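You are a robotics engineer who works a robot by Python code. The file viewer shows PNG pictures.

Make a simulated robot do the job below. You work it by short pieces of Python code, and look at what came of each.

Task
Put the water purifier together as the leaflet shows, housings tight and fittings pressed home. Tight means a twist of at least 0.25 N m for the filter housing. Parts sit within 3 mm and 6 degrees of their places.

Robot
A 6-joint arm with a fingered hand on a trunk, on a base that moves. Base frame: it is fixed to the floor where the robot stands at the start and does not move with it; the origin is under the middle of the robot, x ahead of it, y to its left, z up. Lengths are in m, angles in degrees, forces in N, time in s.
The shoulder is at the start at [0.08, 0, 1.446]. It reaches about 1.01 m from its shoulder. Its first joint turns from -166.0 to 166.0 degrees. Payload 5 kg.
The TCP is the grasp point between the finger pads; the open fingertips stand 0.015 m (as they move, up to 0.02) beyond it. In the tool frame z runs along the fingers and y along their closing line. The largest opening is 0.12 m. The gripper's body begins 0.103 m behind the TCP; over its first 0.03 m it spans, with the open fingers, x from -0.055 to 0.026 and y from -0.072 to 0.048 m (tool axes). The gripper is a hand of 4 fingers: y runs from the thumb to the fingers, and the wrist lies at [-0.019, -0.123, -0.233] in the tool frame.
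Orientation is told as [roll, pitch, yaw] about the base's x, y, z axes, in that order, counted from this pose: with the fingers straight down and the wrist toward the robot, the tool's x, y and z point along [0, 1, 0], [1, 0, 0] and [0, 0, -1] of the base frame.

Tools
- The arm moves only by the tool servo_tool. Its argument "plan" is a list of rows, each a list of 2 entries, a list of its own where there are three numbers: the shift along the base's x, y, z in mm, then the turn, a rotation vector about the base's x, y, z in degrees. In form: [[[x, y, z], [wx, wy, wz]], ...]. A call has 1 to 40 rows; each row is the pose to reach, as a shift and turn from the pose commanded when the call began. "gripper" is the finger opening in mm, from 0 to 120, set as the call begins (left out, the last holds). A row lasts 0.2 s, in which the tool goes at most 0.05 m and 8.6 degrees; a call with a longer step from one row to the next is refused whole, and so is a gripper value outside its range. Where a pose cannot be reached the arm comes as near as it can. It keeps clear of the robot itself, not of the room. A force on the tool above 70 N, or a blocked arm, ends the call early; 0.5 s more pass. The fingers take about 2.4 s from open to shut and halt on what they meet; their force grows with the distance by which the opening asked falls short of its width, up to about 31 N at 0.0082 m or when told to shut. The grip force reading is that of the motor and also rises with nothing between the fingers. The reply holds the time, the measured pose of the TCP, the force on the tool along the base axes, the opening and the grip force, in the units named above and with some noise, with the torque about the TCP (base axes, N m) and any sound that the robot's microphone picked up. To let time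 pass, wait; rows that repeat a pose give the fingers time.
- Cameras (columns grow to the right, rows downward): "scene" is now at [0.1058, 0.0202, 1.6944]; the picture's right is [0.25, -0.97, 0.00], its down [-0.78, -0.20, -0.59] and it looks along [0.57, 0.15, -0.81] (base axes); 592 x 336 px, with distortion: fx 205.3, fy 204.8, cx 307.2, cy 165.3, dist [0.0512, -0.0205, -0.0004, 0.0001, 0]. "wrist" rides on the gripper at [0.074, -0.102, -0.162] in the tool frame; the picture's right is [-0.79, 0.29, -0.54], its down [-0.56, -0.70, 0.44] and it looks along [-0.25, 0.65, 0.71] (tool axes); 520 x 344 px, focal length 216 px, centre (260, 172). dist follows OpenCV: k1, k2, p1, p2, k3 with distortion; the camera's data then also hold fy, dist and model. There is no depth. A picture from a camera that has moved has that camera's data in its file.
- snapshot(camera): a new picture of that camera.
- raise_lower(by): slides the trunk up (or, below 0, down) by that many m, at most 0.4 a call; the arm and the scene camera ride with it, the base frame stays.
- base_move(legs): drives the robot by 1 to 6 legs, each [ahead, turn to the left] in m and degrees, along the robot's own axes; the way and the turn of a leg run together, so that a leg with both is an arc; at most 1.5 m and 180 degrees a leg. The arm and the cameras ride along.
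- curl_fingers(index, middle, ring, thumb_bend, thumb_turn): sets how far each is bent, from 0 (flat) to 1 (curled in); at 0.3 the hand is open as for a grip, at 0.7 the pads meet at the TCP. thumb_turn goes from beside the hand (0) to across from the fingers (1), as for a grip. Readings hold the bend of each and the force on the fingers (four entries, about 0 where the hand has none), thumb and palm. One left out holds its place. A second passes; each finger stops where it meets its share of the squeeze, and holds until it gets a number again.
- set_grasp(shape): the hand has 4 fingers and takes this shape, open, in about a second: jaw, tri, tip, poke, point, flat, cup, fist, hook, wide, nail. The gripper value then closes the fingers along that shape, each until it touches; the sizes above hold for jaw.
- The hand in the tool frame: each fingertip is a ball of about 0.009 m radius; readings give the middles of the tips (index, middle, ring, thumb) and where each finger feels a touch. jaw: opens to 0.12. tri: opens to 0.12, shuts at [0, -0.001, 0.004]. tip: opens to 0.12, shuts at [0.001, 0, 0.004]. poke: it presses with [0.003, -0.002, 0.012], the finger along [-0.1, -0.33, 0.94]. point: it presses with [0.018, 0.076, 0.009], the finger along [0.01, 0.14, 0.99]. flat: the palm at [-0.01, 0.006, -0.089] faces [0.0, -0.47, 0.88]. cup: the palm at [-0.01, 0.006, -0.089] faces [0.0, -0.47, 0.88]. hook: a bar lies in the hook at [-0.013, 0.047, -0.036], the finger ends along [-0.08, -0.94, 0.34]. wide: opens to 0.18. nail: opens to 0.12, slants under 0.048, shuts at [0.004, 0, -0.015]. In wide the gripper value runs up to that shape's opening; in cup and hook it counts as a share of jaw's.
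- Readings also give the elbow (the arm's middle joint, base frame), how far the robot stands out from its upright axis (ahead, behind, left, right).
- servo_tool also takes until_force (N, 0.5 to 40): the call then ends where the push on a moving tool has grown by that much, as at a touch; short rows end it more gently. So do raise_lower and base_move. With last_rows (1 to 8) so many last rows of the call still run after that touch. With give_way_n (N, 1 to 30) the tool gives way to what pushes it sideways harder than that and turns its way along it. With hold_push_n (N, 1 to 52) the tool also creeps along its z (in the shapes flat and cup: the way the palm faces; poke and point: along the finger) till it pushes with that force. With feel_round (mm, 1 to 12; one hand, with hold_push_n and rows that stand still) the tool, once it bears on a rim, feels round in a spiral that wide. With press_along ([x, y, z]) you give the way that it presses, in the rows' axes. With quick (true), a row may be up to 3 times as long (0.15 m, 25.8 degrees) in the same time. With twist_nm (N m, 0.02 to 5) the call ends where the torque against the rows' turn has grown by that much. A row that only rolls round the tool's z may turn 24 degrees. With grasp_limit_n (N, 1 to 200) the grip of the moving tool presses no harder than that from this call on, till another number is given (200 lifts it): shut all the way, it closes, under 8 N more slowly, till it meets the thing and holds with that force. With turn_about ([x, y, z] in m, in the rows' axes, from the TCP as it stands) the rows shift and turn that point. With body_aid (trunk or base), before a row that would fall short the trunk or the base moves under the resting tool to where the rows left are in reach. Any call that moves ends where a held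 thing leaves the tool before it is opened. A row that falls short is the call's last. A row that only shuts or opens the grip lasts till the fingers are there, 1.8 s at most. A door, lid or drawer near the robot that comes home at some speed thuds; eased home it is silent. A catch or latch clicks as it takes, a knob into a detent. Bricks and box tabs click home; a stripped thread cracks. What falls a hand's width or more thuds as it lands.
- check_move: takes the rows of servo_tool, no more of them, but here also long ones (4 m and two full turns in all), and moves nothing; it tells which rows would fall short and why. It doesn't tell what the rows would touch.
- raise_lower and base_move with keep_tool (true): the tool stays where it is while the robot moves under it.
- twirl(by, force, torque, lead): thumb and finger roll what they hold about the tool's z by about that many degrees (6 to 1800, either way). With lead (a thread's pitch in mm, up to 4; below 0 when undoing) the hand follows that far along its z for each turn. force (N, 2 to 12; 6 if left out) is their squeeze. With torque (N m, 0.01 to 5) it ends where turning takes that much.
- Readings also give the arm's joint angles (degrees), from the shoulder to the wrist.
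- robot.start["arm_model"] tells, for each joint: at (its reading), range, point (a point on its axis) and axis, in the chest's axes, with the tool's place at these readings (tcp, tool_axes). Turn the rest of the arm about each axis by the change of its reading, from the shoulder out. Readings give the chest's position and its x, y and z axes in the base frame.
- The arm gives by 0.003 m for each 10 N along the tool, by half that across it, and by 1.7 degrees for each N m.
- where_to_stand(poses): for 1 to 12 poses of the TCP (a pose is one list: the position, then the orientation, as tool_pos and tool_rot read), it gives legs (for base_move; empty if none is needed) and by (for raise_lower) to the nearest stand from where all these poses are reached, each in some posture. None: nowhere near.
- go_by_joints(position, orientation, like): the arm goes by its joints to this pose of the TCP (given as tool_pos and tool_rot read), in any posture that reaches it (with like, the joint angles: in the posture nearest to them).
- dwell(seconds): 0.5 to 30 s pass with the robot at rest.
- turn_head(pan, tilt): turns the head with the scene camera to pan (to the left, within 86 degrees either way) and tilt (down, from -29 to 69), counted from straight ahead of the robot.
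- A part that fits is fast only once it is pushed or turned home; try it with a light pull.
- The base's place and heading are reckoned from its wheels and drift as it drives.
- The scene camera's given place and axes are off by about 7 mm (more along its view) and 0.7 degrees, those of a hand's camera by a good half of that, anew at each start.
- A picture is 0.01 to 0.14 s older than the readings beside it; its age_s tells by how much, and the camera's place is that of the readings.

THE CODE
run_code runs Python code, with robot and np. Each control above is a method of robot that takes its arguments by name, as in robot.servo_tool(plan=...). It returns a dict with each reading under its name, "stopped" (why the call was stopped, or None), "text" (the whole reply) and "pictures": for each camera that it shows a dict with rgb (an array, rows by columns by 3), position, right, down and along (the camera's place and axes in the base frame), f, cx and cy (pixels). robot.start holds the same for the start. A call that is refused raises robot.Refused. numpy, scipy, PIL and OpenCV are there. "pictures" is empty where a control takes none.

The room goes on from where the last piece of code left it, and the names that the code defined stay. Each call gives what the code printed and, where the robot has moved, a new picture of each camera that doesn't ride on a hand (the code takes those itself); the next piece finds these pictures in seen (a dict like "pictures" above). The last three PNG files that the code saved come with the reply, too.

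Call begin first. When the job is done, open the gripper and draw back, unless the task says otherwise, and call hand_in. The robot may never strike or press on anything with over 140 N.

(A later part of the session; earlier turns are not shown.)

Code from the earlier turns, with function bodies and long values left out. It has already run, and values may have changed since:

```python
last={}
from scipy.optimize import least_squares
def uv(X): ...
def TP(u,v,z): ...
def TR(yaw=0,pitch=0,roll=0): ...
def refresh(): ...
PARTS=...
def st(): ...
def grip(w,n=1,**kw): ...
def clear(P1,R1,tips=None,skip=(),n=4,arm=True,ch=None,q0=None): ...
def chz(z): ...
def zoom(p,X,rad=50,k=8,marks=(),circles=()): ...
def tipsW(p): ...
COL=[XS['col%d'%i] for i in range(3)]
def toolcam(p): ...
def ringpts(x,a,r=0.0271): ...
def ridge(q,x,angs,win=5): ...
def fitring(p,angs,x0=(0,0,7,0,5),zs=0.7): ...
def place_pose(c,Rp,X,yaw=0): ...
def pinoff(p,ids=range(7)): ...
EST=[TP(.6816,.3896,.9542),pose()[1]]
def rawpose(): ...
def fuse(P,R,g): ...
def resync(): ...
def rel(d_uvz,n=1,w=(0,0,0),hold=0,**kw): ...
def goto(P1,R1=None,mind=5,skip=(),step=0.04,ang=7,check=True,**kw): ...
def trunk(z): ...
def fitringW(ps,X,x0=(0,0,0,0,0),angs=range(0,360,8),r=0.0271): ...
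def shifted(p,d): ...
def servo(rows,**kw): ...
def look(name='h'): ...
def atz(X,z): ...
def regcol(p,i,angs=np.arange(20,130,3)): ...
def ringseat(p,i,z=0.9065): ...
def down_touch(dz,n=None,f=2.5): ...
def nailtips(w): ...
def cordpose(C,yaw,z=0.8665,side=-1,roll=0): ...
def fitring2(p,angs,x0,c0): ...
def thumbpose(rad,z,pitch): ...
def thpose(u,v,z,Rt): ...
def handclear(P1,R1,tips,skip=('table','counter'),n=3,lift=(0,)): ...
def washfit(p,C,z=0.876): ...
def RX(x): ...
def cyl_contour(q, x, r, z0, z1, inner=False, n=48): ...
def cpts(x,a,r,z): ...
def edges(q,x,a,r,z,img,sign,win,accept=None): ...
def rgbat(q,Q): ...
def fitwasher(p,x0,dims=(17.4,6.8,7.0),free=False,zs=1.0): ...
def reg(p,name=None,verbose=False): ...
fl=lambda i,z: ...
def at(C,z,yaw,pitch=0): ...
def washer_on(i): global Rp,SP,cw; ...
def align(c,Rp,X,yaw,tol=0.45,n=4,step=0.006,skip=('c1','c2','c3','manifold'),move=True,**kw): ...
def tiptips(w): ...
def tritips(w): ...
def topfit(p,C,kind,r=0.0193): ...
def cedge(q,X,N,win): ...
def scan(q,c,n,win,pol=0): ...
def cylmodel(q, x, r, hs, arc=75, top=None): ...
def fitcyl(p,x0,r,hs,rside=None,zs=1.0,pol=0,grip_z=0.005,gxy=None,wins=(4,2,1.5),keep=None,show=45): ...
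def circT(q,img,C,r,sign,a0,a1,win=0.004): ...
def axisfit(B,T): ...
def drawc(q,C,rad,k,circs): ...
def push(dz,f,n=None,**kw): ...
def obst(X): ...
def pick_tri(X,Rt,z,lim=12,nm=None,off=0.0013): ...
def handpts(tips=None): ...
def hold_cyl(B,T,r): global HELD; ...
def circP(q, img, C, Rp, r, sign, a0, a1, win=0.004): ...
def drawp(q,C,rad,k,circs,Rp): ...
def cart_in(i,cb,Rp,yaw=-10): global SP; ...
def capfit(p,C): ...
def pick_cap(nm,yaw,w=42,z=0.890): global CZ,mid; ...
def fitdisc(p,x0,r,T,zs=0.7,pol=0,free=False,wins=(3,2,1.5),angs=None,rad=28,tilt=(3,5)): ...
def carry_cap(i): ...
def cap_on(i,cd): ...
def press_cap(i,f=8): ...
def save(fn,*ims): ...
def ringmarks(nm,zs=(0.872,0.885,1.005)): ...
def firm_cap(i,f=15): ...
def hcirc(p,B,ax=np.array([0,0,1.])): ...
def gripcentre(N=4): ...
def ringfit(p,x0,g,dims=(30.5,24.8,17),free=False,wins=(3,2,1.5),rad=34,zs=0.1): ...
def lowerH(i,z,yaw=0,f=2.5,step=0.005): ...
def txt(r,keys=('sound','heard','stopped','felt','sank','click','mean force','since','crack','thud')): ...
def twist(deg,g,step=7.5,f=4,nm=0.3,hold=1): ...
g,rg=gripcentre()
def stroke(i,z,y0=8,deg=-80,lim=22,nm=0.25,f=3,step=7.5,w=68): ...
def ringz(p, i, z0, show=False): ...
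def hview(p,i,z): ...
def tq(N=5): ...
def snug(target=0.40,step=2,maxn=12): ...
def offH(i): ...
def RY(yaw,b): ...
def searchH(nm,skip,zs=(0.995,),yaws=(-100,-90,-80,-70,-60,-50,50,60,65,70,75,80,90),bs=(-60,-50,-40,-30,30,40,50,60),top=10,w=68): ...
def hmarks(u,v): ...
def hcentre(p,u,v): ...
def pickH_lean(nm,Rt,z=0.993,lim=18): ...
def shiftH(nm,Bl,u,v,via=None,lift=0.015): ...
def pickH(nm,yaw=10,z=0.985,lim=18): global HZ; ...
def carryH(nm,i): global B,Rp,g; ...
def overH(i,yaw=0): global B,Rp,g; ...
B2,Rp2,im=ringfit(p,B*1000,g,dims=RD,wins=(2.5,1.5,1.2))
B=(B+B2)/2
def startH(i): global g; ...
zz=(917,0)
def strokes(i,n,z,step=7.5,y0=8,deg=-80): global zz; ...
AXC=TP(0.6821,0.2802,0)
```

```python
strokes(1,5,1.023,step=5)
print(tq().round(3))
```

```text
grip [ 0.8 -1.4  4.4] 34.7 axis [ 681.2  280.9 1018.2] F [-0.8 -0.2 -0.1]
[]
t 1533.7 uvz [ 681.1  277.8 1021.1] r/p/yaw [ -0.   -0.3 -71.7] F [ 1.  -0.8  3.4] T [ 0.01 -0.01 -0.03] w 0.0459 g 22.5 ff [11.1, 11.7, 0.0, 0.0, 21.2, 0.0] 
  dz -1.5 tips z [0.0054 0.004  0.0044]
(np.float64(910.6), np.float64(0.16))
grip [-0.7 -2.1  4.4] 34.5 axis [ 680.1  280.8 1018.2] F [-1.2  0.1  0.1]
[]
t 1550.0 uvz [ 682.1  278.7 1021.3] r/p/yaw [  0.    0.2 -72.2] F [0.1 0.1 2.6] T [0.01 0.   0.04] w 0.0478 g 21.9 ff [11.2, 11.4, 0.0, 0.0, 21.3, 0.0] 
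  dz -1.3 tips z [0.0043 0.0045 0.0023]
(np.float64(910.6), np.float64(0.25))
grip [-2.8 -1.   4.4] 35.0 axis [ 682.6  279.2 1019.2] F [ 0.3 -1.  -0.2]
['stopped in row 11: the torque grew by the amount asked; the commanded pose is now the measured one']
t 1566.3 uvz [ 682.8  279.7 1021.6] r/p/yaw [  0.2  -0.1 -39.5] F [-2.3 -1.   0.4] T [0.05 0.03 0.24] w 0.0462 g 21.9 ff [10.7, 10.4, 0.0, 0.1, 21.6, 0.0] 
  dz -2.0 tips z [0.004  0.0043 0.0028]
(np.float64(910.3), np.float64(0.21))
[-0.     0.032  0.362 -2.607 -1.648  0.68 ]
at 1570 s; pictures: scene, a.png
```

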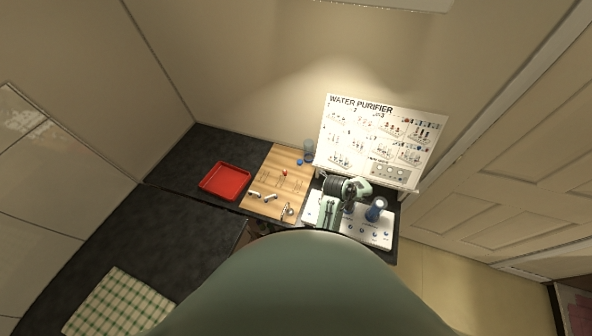

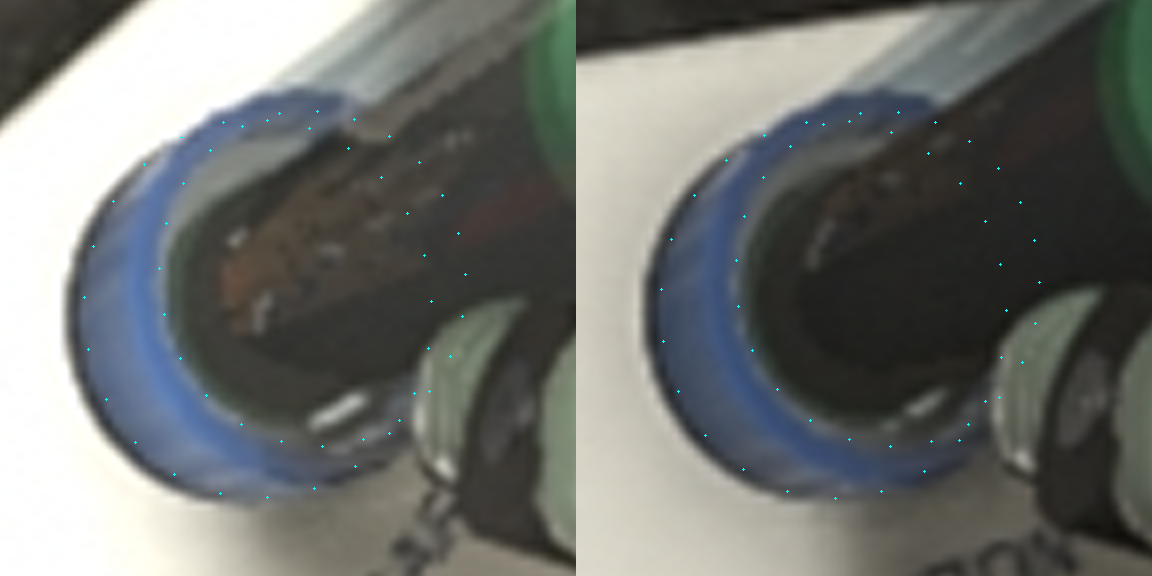

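```python
snug(0.40)
p=offH(1); save('a.png',zoom(p,COL[1]+[0,0,.06],70,6),p['rgb'])
```

```text
yaw -39.3 Tz 0.368 F [-2.5 -1.6  0.7]
 yaw -41.1 Tz 0.36 F [-4.6  0.5  1.3]
 yaw -43.2 Tz 0.452 F [-2.7  0.9  0.4]
['mean force: [-0.97, 0.68, 0.26]']
zero [-0.002 -0.001 -0.008  0.223 -0.015  0.14 ]
(np.float64(911.3), np.float64(0.21))
at 1590 s; pictures: scene, a.png
```

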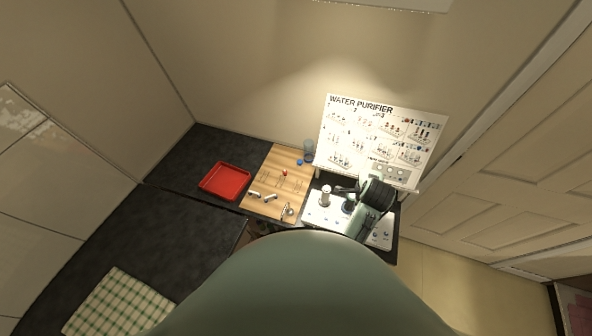

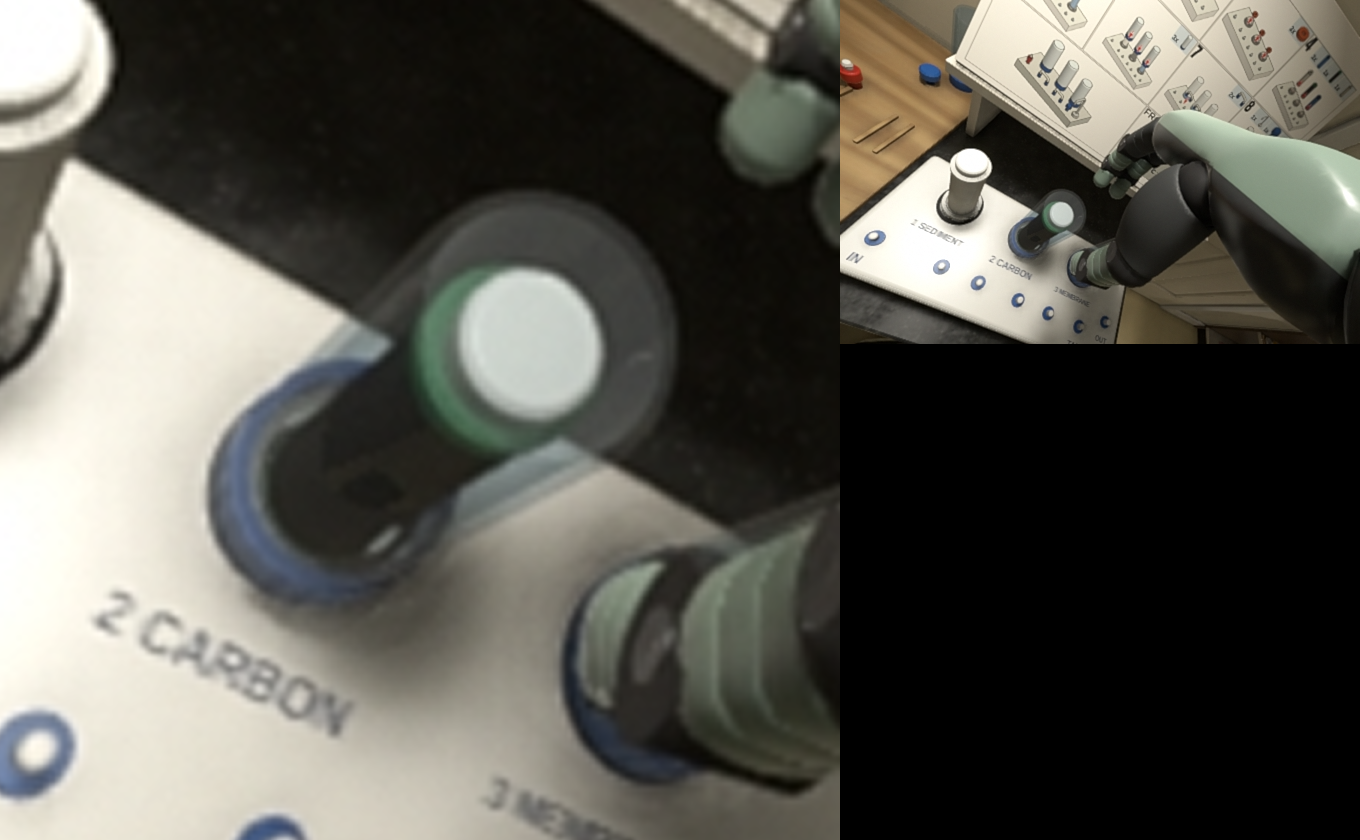

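```python
for yaw,b in ((66,-55),(64,-55),(66,-50),(68,-60),(65,-60)):
    R=RY(yaw,b); P=TP(0.9146,0.5532,0.993)-R@[0,-0.0015,0.0045]
    for ch in (1.40,1.44):
        print(yaw,b,ch,[clear(P-R[:,2]*s,R,tritips(68),skip=['hB'],n=3,ch=chz(ch)) for s in (0,0.055)])
    print('   ',clear(P-R[:,2]*0.11,R,tritips(68),skip=['hB'],n=3,ch=chz(1.42)))
```

```text
66 -55 1.4 [([(15, 'wall', 'f1'), (22, 'leaflet', 'wrist'), (22, 'leg', 'thumb')], array([ -4.,  20.,   0.,  96.,  -6., -54., -61.])), ([(31, 'leaflet', 'thumb'), (40, 'leg', 'thumb'), (56, 'wall', 'f1')], array([ -8.,  18.,   0., 105.,  -9., -61., -58.]))]
66 -55 1.44 [([(15, 'wall', 'f1'), (22, 'leaflet', 'wrist'), (22, 'leg', 'thumb')], array([ -4.,  18.,   0.,  92.,  -6., -48., -61.])), ([(31, 'leaflet', 'thumb'), (40, 'leg', 'thumb'), (56, 'wall', 'f1')], array([ -8.,  15.,   0., 101., -10., -55., -57.]))]
    ([(50, 'leaflet', 'thumb'), (59, 'leg', 'thumb'), (85, 'tapE', 'fore')], array([-13.,  15.,   0., 111., -14., -65., -55.]))
64 -55 1.4 [([(14, 'wall', 'f1'), (23, 'leg', 'thumb'), (26, 'leaflet', 'thumb')], array([ -5.,  20.,   0.,  96.,  -9., -54., -58.])), ([(34, 'leaflet', 'thumb'), (43, 'leg', 'thumb'), (54, 'wall', 'f1')], array([ -9.,  18.,   0., 105., -12., -61., -55.]))]
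64 -55 1.44 [([(14, 'wall', 'f1'), (23, 'leg', 'thumb'), (26, 'leaflet', 'thumb')], array([ -5.,  18.,   0.,  92., -10., -48., -57.])), ([(34, 'leaflet', 'thumb'), (43, 'leg', 'thumb'), (54, 'wall', 'f1')], array([ -9.,  16.,   0., 101., -13., -55., -54.]))]
    ([(54, 'leaflet', 'thumb'), (63, 'leg', 'thumb'), (82, 'tapE', 'fore')], array([-14.,  16.,   0., 110., -17., -65., -52.]))
66 -50 1.4 [([(14, 'wall', 'f1'), (16, 'leaflet', 'wrist'), (21, 'leg', 'thumb')], array([ -3.,  22.,   0.,  96.,  -2., -59., -61.])), ([(29, 'leaflet', 'thumb'), (38, 'leg', 'thumb'), (53, 'wall', 'f1')], array([ -7.,  20.,   0., 105.,  -5., -66., -58.]))]
66 -50 1.44 [([(14, 'wall', 'f1'), (16, 'leaflet', 'wrist'), (21, 'leg', 'thumb')], array([ -3.,  20.,   0.,  92.,  -2., -53., -61.])), ([(29, 'leaflet', 'thumb'), (38, 'leg', 'thumb'), (53, 'wall', 'f1')], array([ -7.,  18.,   0., 101.,  -6., -60., -57.]))]
    ([(48, 'leaflet', 'thumb'), (58, 'leg', 'thumb'), (91, 'tapE', 'fore')], array([-11.,  18.,   0., 111.,  -9., -71., -55.]))
68 -60 1.4 [([(17, 'wall', 'f1'), (21, 'leg', 'thumb'), (22, 'leaflet', 'wrist')], array([ -4.,  18.,   0.,  97.,  -6., -48., -65.])), ([(31, 'leaflet', 'thumb'), (39, 'leg', 'thumb'), (61, 'wall', 'f1')], array([ -9.,  15.,   0., 106., -10., -55., -61.]))]
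68 -60 1.44 [([(17, 'wall', 'f1'), (21, 'leg', 'thumb'), (22, 'leaflet', 'wrist')], array([ -4.,  16.,   0.,  92.,  -7., -42., -64.])), ([(31, 'leaflet', 'thumb'), (39, 'leg', 'thumb'), (61, 'wall', 'f1')], array([ -9.,  13.,   0., 102., -11., -49., -60.]))]
    ([(48, 'leaflet', 'thumb'), (57, 'leg', 'thumb'), (58, 'tapH', 'cam')], array([-14.,  12.,   0., 112., -15., -58., -57.]))
65 -60 1.4 [([(15, 'wall', 'f1'), (23, 'leg', 'thumb'), (28, 'leaflet', 'thumb')], array([ -6.,  18.,   0.,  96., -11., -49., -60.])), ([(35, 'leaflet', 'thumb'), (43, 'leg', 'thumb'), (57, 'tapE', 'fore')], array([-10.,  16.,   0., 105., -15., -55., -56.]))]
65 -60 1.44 [([(15, 'wall', 'f1'), (23, 'leg', 'thumb'), (28, 'leaflet', 'thumb')], array([ -6.,  17.,   0.,  91., -13., -42., -58.])), ([(35, 'leaflet', 'thumb'), (43, 'leg', 'thumb'), (58, 'wall', 'f1')], array([-10.,  14.,   0., 100., -17., -49., -54.]))]
    ([(54, 'leaflet', 'thumb'), (63, 'leg', 'thumb'), (66, 'tapH', 'cam')], array([-15.,  13.,   0., 110., -20., -59., -52.]))
at 1590 s; pictures: none, as the robot has not moved
```

```python
goto(TP(0.67,0.42,1.125),TR(0),step=0.04)
goto(TP(0.72,0.62,1.12),TR(15),step=0.04); trunk(1.46)
RB=RY(66,-55); PB=TP(0.9146,0.5532,0.993)-RB@[0,-0.0015,0.0045]
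goto(TP(0.81,0.64,1.09),RB,step=0.03); trunk(1.41); grip(69); refresh()
goto(PB-RB[:,2]*0.11,RB,step=0.03); p=look(); ub,vb=hcentre(p,.9146,.5532)
PB=TP(ub,vb,0.993)-RB@[0,-0.0015,0.0045]
goto(PB-RB[:,2]*0.055,RB,step=0.02,skip=['hB']); p=look('hb2'); st(); ub,vb=hcentre(p,ub,vb); PARTS['hB']=(ub,vb,0.0305,1.015)
save('a.png',zoom(p,TP(0.913,0.55,0.95),120,4,tipsW(p),hmarks(ub,vb)),p['rgb'])
```

```text
h [915.5 553.7 891.5] 27.3 48 0.19
t 1606.4 uvz [ 871.5  576.4 1028. ] r/p/yaw [-54.8   0.1  65.9] F [-0.1  0.3  0.2] T [-0.    0.01  0.  ] w 0.0684 g 0.0 ff [0.1, 0.0, 0.0, 0.0, 0.1, 0.0] 
h [916.1 553.1 891.5] 27.4 48 0.17
at 1606 s; pictures: scene, a.png
```

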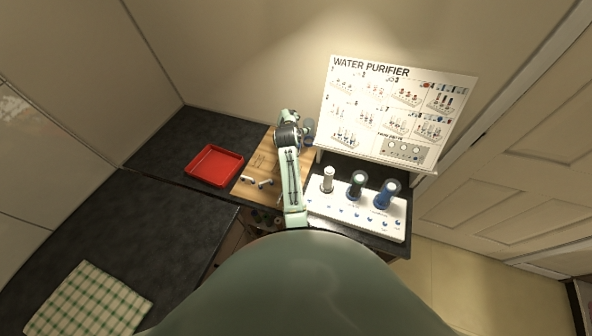

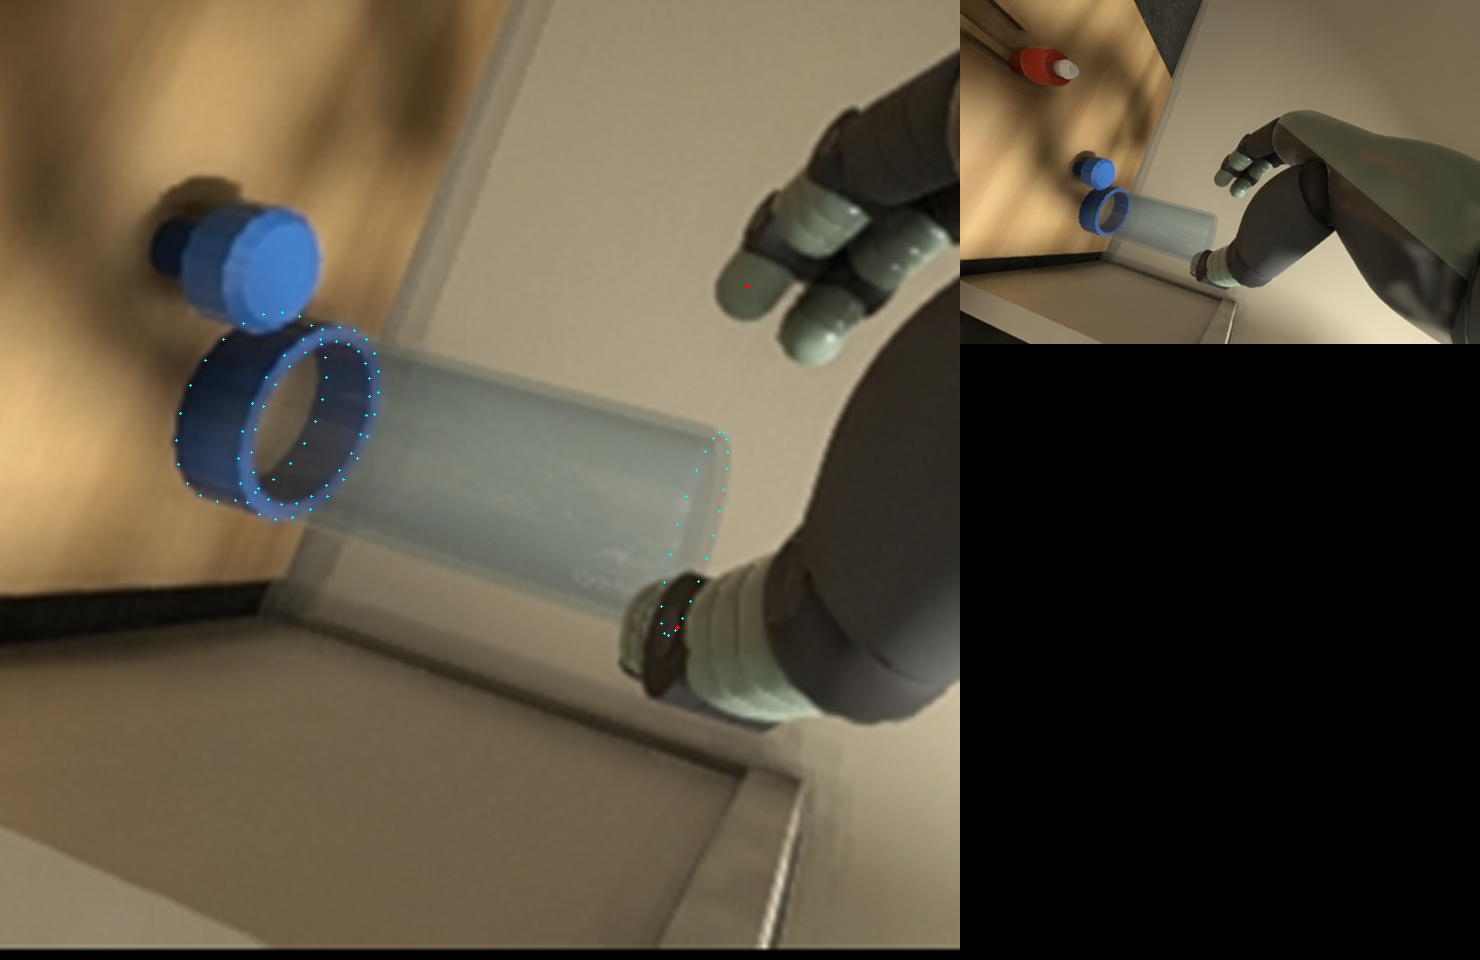

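```python
Bl,axl=pickH_lean('hB',RB)
for dv,dz in ((0,0.015),(0.008,0.04),(0.05,0.04)):
    print(clear(EST[0]+TP(0,dv,dz),EST[1],skip=['hB'],n=3))
```

```text
([(13, 'wall', 'f1'), (20, 'leg', 'thumb'), (21, 'leaflet', 'wrist'), (71, 'tapH', 'fore')], array([ -4.,  19.,   0.,  95.,  -6., -52., -61.]))
t 1610.0 uvz [914.9 556.5 994.5] r/p/yaw [-54.8   0.1  65.9] F [-0.1 -0.1 -0.1] T [-0.01  0.01 -0.03] w 0.0684 g 0.0 ff [0.0, 0.0, 0.0, 0.0, 0.0, 0.0] 
h [916.8 554.2 891.5] 27.5 48 0.2
[-0.   0.6  0.9]
t 1612.2 uvz [914.9 556.2 994.4] r/p/yaw [-55.1  -0.1  65.9] F [-0.1 -0.4  0.6] T [-0.06  0.04  0.03] w 0.0484 g 17.5 ff [8.2, 8.6, 0.0, 0.0, 16.9, 0.0] 
[[0.0105, 0.0331, 0.0045], [-0.0123, 0.0314, 0.0057], [-0.0334, -0.0059, -0.0763], [0.0003, -0.0369, 0.0038]] ['touch: [[0.0115, 0.0271, 0.0055], [-0.0105, 0.0249, 0.0045], -, [0.0015, -0.0297, 0.0012]]']
([(16, 'wall', 'f1'), (21, 'leaflet', 'wrist'), (28, 'leg', 'thumb')], array([ -4.,  20.,   0.,  96.,  -6., -54., -62.]))
([(16, 'wall', 'f1'), (27, 'leaflet', 'thumb'), (36, 'leg', 'thumb')], array([ -5.,  22.,   0.,  98.,  -6., -58., -61.]))
([(16, 'wall', 'f1'), (67, 'tapE', 'fore'), (67, 'tapH', 'fore')], array([ -9.,  24.,   0.,  94., -11., -57., -56.]))
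at 1612 s; pictures: scene, a.png
```

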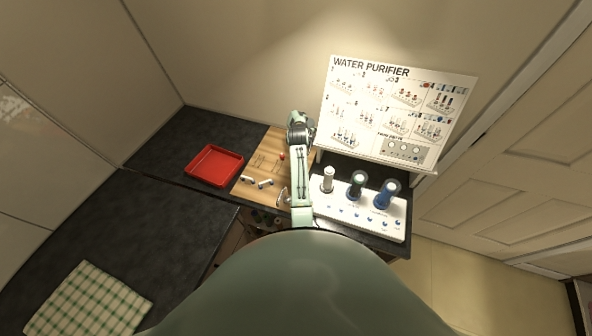

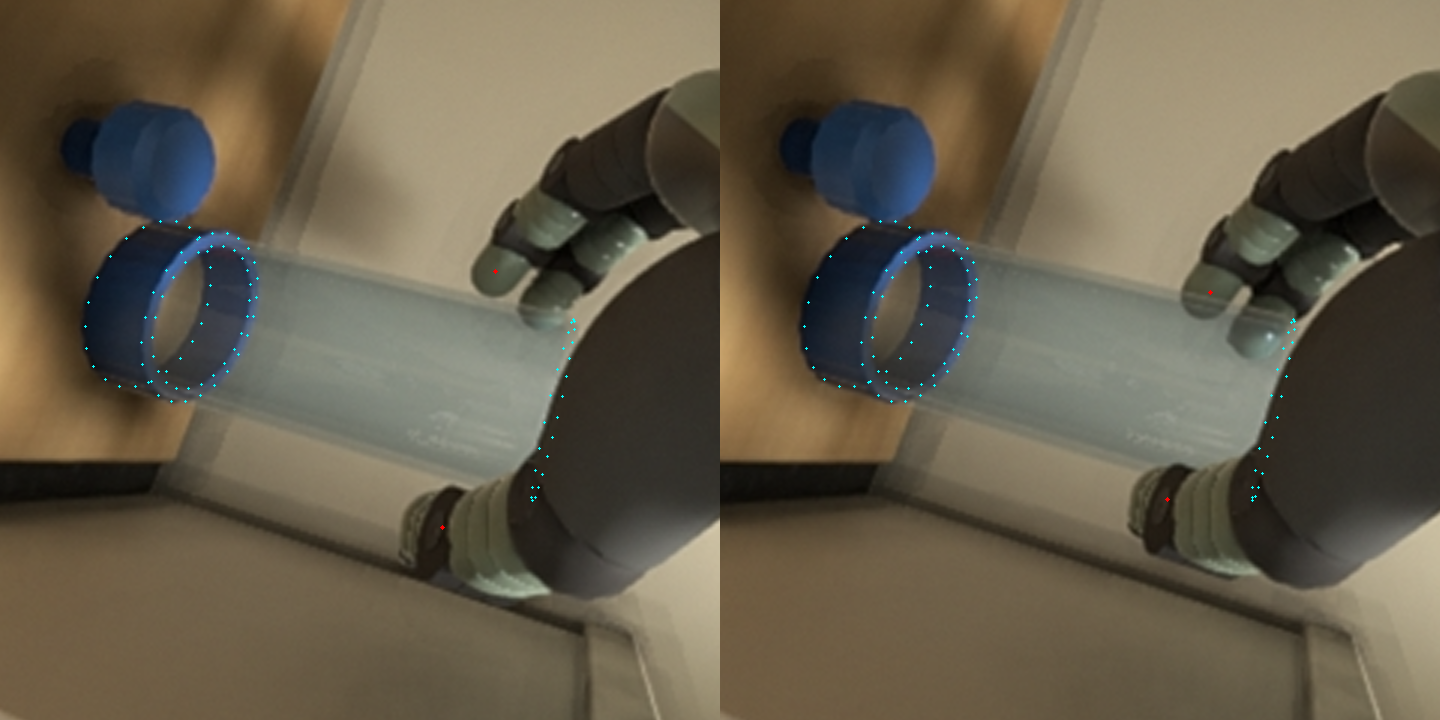

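```python
nm='hB'; R=EST[1].copy(); PARTS.pop(nm)
rel((0,6,42),6,hold=1); refresh(); st()
for w in [(0.91,0.65,0.042),(0.83,0.705,0.042),(0.83,0.705,0.012)]:
    goto(TP(w[0],w[1],0.871+w[2])-R@Bl,R,step=0.015)
down_touch(18,10,f=2)
grip(76); refresh(); p=look(); u2,v2=hcentre(p,0.83,0.705); PARTS[nm]=(u2,v2,0.0305,1.015)
save('b.png',zoom(p,TP(u2,v2,0.95),120,3,tipsW(p),hmarks(u2,v2)))
goto(EST[0]+TP(-0.02,0.008,0.075),step=0.015,skip=[nm]); trunk(1.44)
goto(TP(0.82,0.705,1.07),TR(10),step=0.03)
pickH('hB')
```

```text
t 1614.2 uvz [ 912.6  561.5 1034.1] r/p/yaw [-55.1  -0.2  65.8] F [ 0.2  0.1 -1.2] T [0.01 0.04 0.  ] w 0.0489 g 17.9 ff [8.7, 9.1, 0.1, 0.1, 17.4, 0.1] 
t 1623.0 uvz [828.  706.9 995.5] r/p/yaw [-54.7   0.3  65.8] F [-0.2 -0.4 -0.6] T [ 0.03  0.01 -0.04] w 0.0481 g 18.1 ff [8.8, 8.7, 0.0, 0.0, 16.8, 0.0] 
['touch: [[0.01, 0.0273, 0.0058], [-0.0104, 0.0256, 0.0042], -, [0.0015, -0.0307, 0.0022]]']
h [830.8 702.7 891.5] 27.3 48 0.13
h [828.6 704.6 891.5] 27.3 48 0.07
t 1636.5 uvz [829.9 705.4 985.3] r/p/yaw [ 0.2 -0.1 10. ] F [ 0.1 -0.  -0. ] T [ 0.   -0.01  0.  ] w 0.0744 g 0.0 ff [0.0, 0.0, 0.1, 0.0, 0.1, 0.0] 
h [828.7 703.6 891.5] 27.3 48 0.08
[ 0.4 -1.4 -0.4]
h [828.1 704.1 891.5] 27.3 48 0.07
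[-0.5  0.5  0.2]
t 1639.4 uvz [830.2 703.9 984. ] r/p/yaw [ 0.2 -0.1 10. ] F [ 0.1 -0.6 -0.3] T [-0.    0.01  0.02] w 0.0475 g 18.6 ff [8.0, 7.8, 0.0, 0.0, 16.8, 0.0] 
[[0.0115, 0.0321, 0.0045], [-0.0125, 0.0322, 0.0046], [-0.0334, -0.0066, -0.0735], [-0.0002, -0.036, 0.0029]] ['touch: [[0.0096, 0.0261, 0.0048], [-0.0084, 0.0261, 0.0054], -, [0.0005, -0.0291, 0.0025]]']
at 1639 s; pictures: scene, b.png, a.png
```

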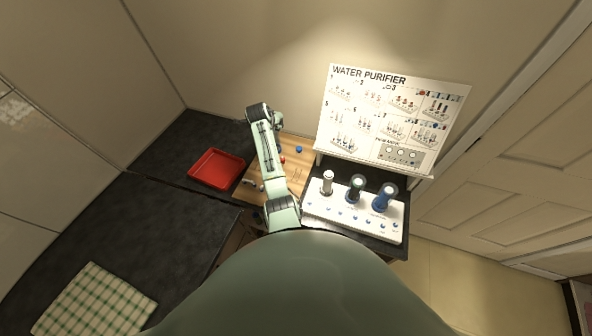

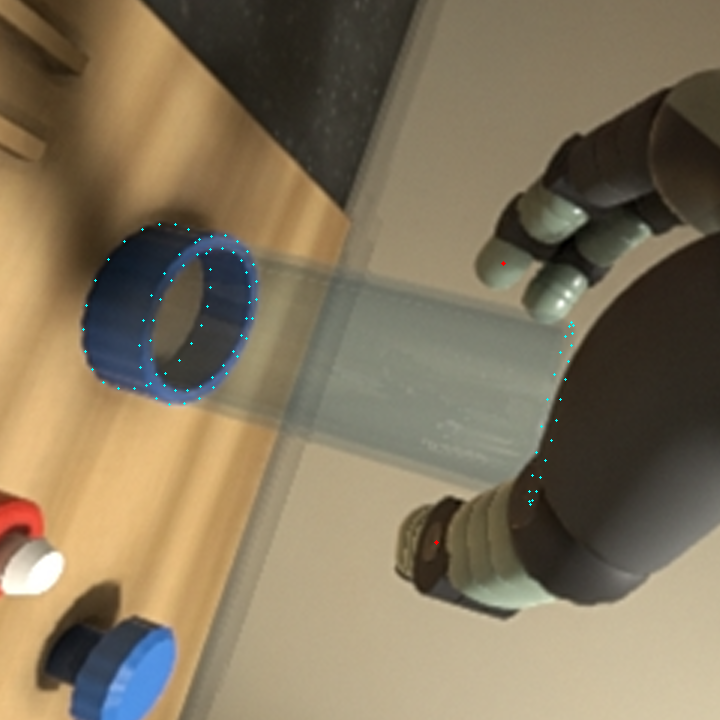

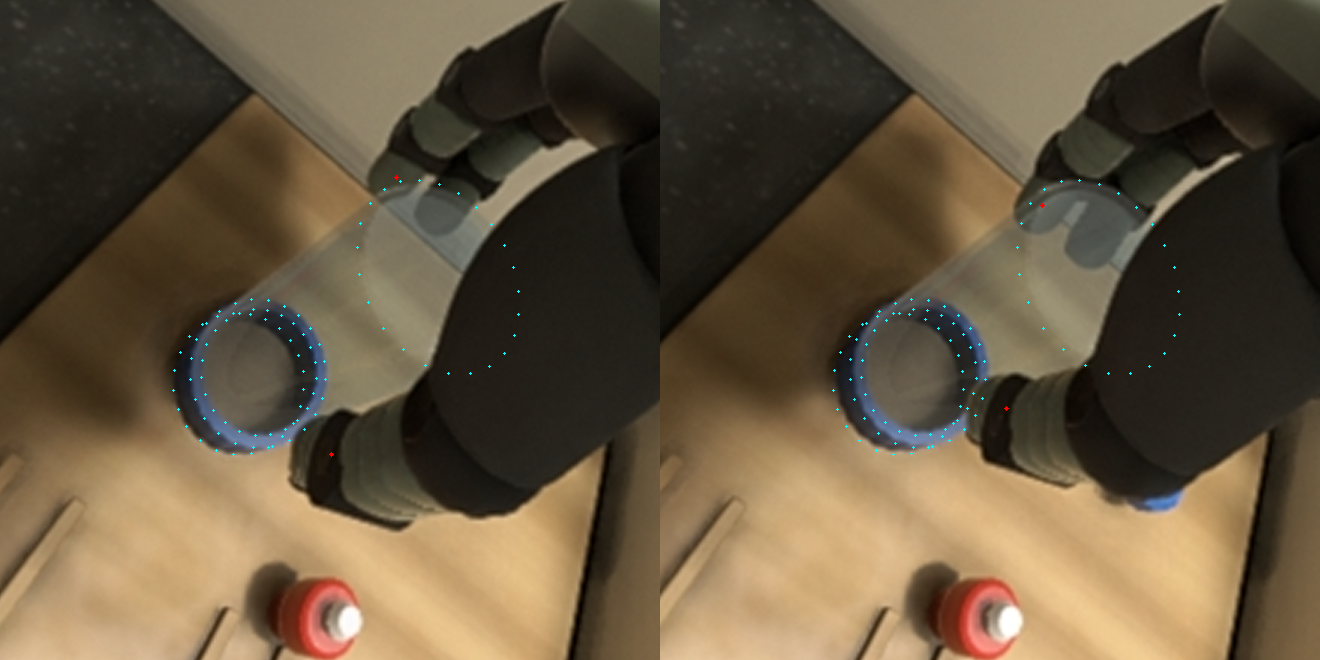

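```python
carryH('hB',0)
```

```text
t 1641.2 uvz [ 829.6  704.2 1014.3] r/p/yaw [ 0.2 -0.1 10. ] F [-0.2  0.3 -1.2] T [-0.01 -0.   -0.02] w 0.0475 g 17.9 ff [7.8, 8.0, 0.0, 0.1, 16.9, 0.0] 
[-0.003  -0.001   0.0042] 0.03518846931188314
ring [  1.35  -1.75 113.58  29.72  25.05  20.5 ] tilt [ 0.41  2.29 -0.  ] 154 0.33
at 1654 s; pictures: scene, a.png
```

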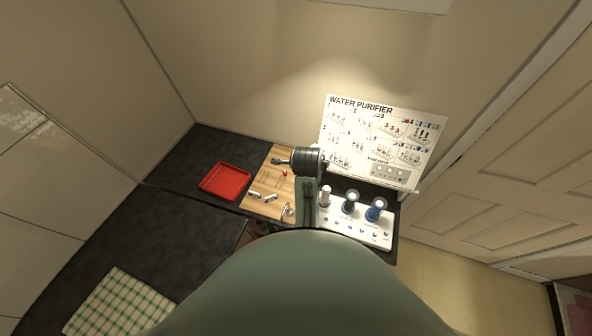

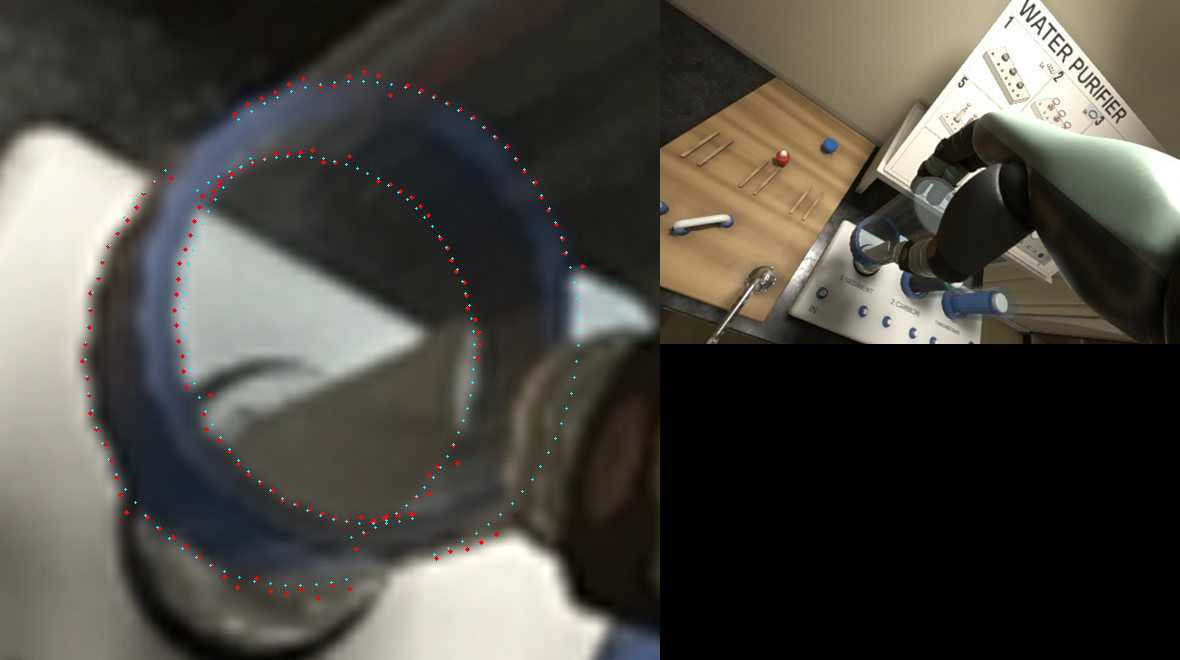

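```python
def gripcentre(N=4):
    T=[]
    for k in range(N):
        refresh(); T.append(np.array(last['fingertips']))
    T=np.mean(T,0)[[0,1,3]]; xm=(T[0,0]+T[1,0]+2*T[2,0])/4
    o=least_squares(lambda x:np.r_[np.linalg.norm(T[:,:2]-x[:2],axis=1)-x[2],(x[0]-xm)*0.6],[0,0,.035]); return np.r_[o.x[:2],T[:,2].mean()],o.x[2]
g,_=gripcentre(); print(g)
overH(0)
```

```text
[-0.0005 -0.0009  0.0042]
[ 0.0001 -0.0011  0.0042] [ 0.3174  0.6707 -0.    ]
 off [-0.52 -0.41  3.37]
t 1660.9 uvz [ 679.6  388.3 1175.2] r/p/yaw [-0.5 -0.3 -0.2] F [ 0.5  0.3 -0.7] T [-0.02 -0.03  0.  ] w 0.0468 g 17.9 ff [9.4, 9.1, 0.1, 0.0, 17.0, 0.1] 
t 1664.4 uvz [ 681.1  393.5 1121.7] r/p/yaw [-0.5 -0.3 -0.2] F [ 0.2 -0.2 -0.8] T [0.   0.   0.01] w 0.0468 g 18.0 ff [9.3, 9.2, 0.0, 0.1, 16.9, 0.0] 
[  1.0134   2.9169 -22.1137]
([(37, 'leaflet', 'f1'), (47, 'k2', 'held')], array([  9.,  -3.,   0., 128.,  -7., -88.,   8.]))
t 1667.2 uvz [ 681.   389.1 1079.2] r/p/yaw [-1.  -0.5 -0.1] F [-0.1  0.1 -0.8] T [-0.02 -0.01  0.  ] w 0.047 g 18.8 ff [8.3, 8.1, 0.0, 0.1, 17.0, 0.0] 
[ 0.173  -1.1752 45.5715]
([(26, 'leaflet', 'f1'), (37, 'k2', 'f2')], array([  9.,  -5.,   0., 124.,  -7., -81.,   9.]))
t 1669.9 uvz [ 680.8  390.6 1043.5] r/p/yaw [-0.5 -0.3  0.3] F [ 0.3  0.1 -1.3] T [-0.02  0.01  0.  ] w 0.047 g 17.9 ff [8.4, 8.4, 0.1, 0.0, 16.9, 0.1] 
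 off [0.12 0.   0.8 ]
t 1669.9 uvz [ 680.8  390.6 1043.5] r/p/yaw [-0.5 -0.3  0.3] F [ 0.3  0.1 -1.3] T [-0.02  0.01  0.  ] w 0.047 g 17.9 ff [8.4, 8.4, 0.1, 0.0, 16.9, 0.1]
at 1670 s; pictures: scene, a.png
```

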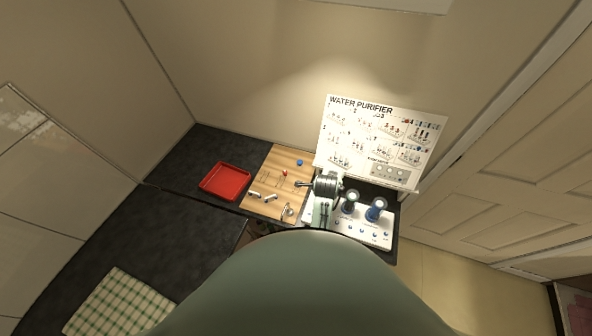

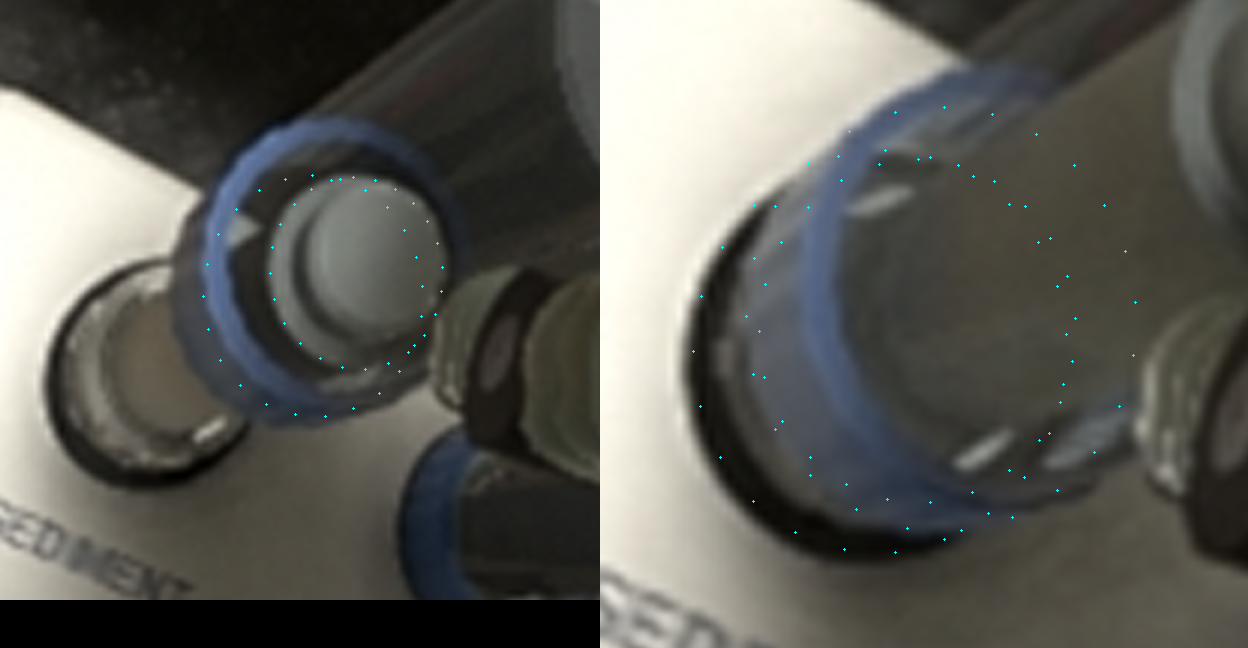

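```python
i=0; startH(0)
for yaw in (20,-60,-65,-70): print(yaw,clear(atz(COL[0],1.028),TR(yaw),tritips(68),skip=['k1','c1'],n=2))
```

```text
t 1672.6 uvz [ 680.7  390.3 1032.1] r/p/yaw [-0.5 -0.2  0.3] F [-2.5 -0.7 -0. ] T [-0.02 -0.01 -0.02] w 0.0455 g 17.7 ff [7.8, 8.1, 0.1, 0.0, 18.0, 0.1] 
['touch: [[0.0095, 0.025, 0.0049], [-0.0087, 0.0263, 0.0047], -, [-0.0003, -0.0307, 0.0041]]']
[-0.0913  0.7011 -1.3858]
['mean force: [-2.95, 0.21, 2.22]']
t 1674.5 uvz [ 680.8  390.4 1032. ] r/p/yaw [-0.5 -0.3  0.3] F [-2.8 -1.2  2.4] T [ 0.01  0.   -0.02] w 0.0455 g 18.5 ff [7.7, 8.2, 0.0, 0.1, 18.5, 0.1] 
[ 0.1351  0.6543 -1.5059] (np.float64(918.1), np.float64(0.21))
[]
t 1678.5 uvz [ 681.   389.1 1031.4] r/p/yaw [ -0.6  -0.6 -34.6] F [-1.2 -0.   2.1] T [-0.01 -0.02  0.04] w 0.0469 g 18.2 ff [9.7, 9.5, 0.0, 0.0, 17.7, 0.1] 
(np.float64(917.9), np.float64(0.19))
20 ([(-4, 'manifold', 'held'), (15, 'leaflet', 'f1')], array([ 17.,  -5.,   0., 120.,  11., -80., -16.]))
-60 ([(-4, 'manifold', 'held'), (20, 'k2', 'f2')], array([  -6.,    5.,    0.,  110.,  -39., -107.,   71.]))
-65 ([(-4, 'manifold', 'held'), (20, 'k2', 'f1')], array([  -6.,    6.,    0.,  108.,  -40., -110.,   75.]))
-70 ([(-4, 'manifold', 'held'), (19, 'k2', 'f1')], array([  -6.,    8.,    0.,  106.,  -40., -112.,   79.]))
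at 1679 s; pictures: scene, a.png
```

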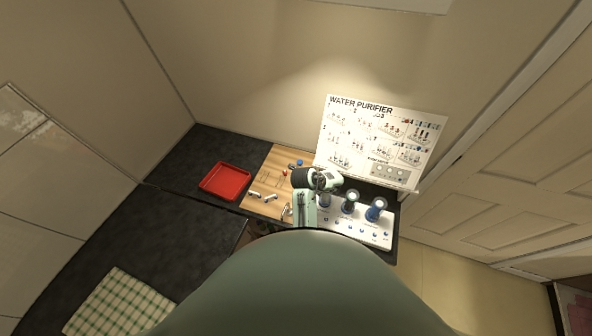

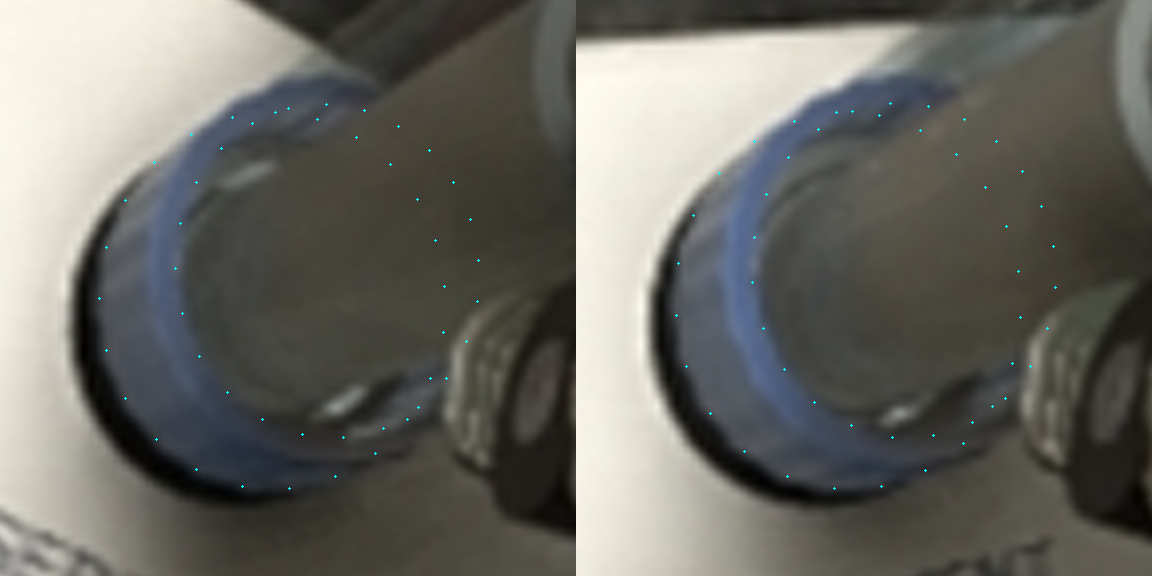

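```python
r=twist(-30,g,f=4,nm=0.2); HELD=[]
AXC=EST[0]+EST[1]@g; print(uv(AXC)); AXC=(atz(AXC,0)+atz(COL[0],0))/2
zz=(917,0)
strokes(0,6,1.027,y0=15)
```

```text
[]
t 1680.2 uvz [ 679.8  389.5 1031. ] r/p/yaw [ -0.4  -0.4 -65. ] F [-1.5  1.6  3.4] T [ 0.01 -0.03  0.04] w 0.0467 g 17.6 ff [8.8, 9.3, 0.1, 0.0, 18.2, 0.0] 
[0.6786 0.3912 1.0264]
grip [-0.2 -1.   4.2] 35.2 axis [ 678.1  390.1 1022.7] F [-0.1 -0.6  0. ]
[]
t 1694.6 uvz [ 679.9  390.  1025.9] r/p/yaw [ -0.3  -0.2 -65. ] F [3.  0.6 3.2] T [-0.01 -0.01  0.05] w 0.0463 g 21.7 ff [11.8, 10.9, 0.0, 0.0, 21.6, 0.0] 
  dz -1.0 tips z [0.0045 0.0052 0.0027]
(np.float64(917.2), np.float64(0.17))
grip [-0.6 -1.5  4.7] 34.5 axis [ 678.8  390.3 1022.5] F [-0.2  0.7 -0.4]
[]
t 1709.5 uvz [ 679.7  388.1 1026.5] r/p/yaw [  0.4  -0.2 -65.2] F [1.9 0.8 2.9] T [-0.01 -0.02  0.02] w 0.0461 g 21.9 ff [11.8, 12.9, 0.0, 0.0, 22.8, 0.0] 
  dz -0.7 tips z [0.005  0.0046 0.0037]
(np.float64(916.1), np.float64(0.3))
grip [ 0.1 -2.4  4.6] 34.8 axis [ 679.2  390.9 1023.1] F [ 0.9  0.  -0.4]
[]
t 1725.0 uvz [ 681.6  388.1 1026.8] r/p/yaw [  0.2  -0.2 -65.1] F [3.4 1.2 2.9] T [0.08 0.03 0.05] w 0.0453 g 22.1 ff [13.1, 11.8, 0.1, 0.1, 22.4, 0.0] 
  dz -0.9 tips z [0.0048 0.0048 0.0025]
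(np.float64(915.8), np.float64(0.19))
grip [-0.  -1.   4.3] 35.7 axis [ 678.9  390.9 1023.8] F [ 0.9  0.  -0.8]
[]
t 1740.7 uvz [ 680.   389.5 1026.4] r/p/yaw [  0.2   0.4 -65.4] F [3.2 1.2 3.3] T [ 0.   -0.01  0.02] w 0.048 g 22.5 ff [11.5, 11.4, 0.0, 0.0, 21.9, 0.0] 
  dz -1.7 tips z [0.0046 0.0043 0.0028]
(np.float64(915.9), np.float64(0.19))
grip [-1.1 -1.3  4.4] 35.5 axis [ 678.1  390.2 1023.8] F [-0.7  0.1 -0.7]
[]
t 1756.3 uvz [ 680.2  389.9 1027. ] r/p/yaw [  0.1   0.2 -64.7] F [2.3 1.4 2.8] T [0.02 0.01 0.02] w 0.0467 g 22.0 ff [10.7, 11.3, 0.0, 0.1, 21.6, 0.0] 
  dz -1.2 tips z [0.0049 0.0047 0.0041]
(np.float64(915.0), np.float64(0.3))
grip [-0.1 -2.2  4.1] 35.3 axis [ 678.   391.7 1023.6] F [-2.1 -1.3 -1.2]
[]
t 1773.6 uvz [ 680.7  389.  1024.4] r/p/yaw [  0.    0.  -64.9] F [ 1.3 -2.   2.6] T [-0.01 -0.01  0.03] w 0.0468 g 22.3 ff [12.0, 10.9, 0.0, 0.1, 20.2, 0.0] 
  dz -3.3 tips z [0.0045 0.0035 0.003 ]
(np.float64(914.1), np.float64(0.48))
at 1775 s; pictures: scene, a.png
```

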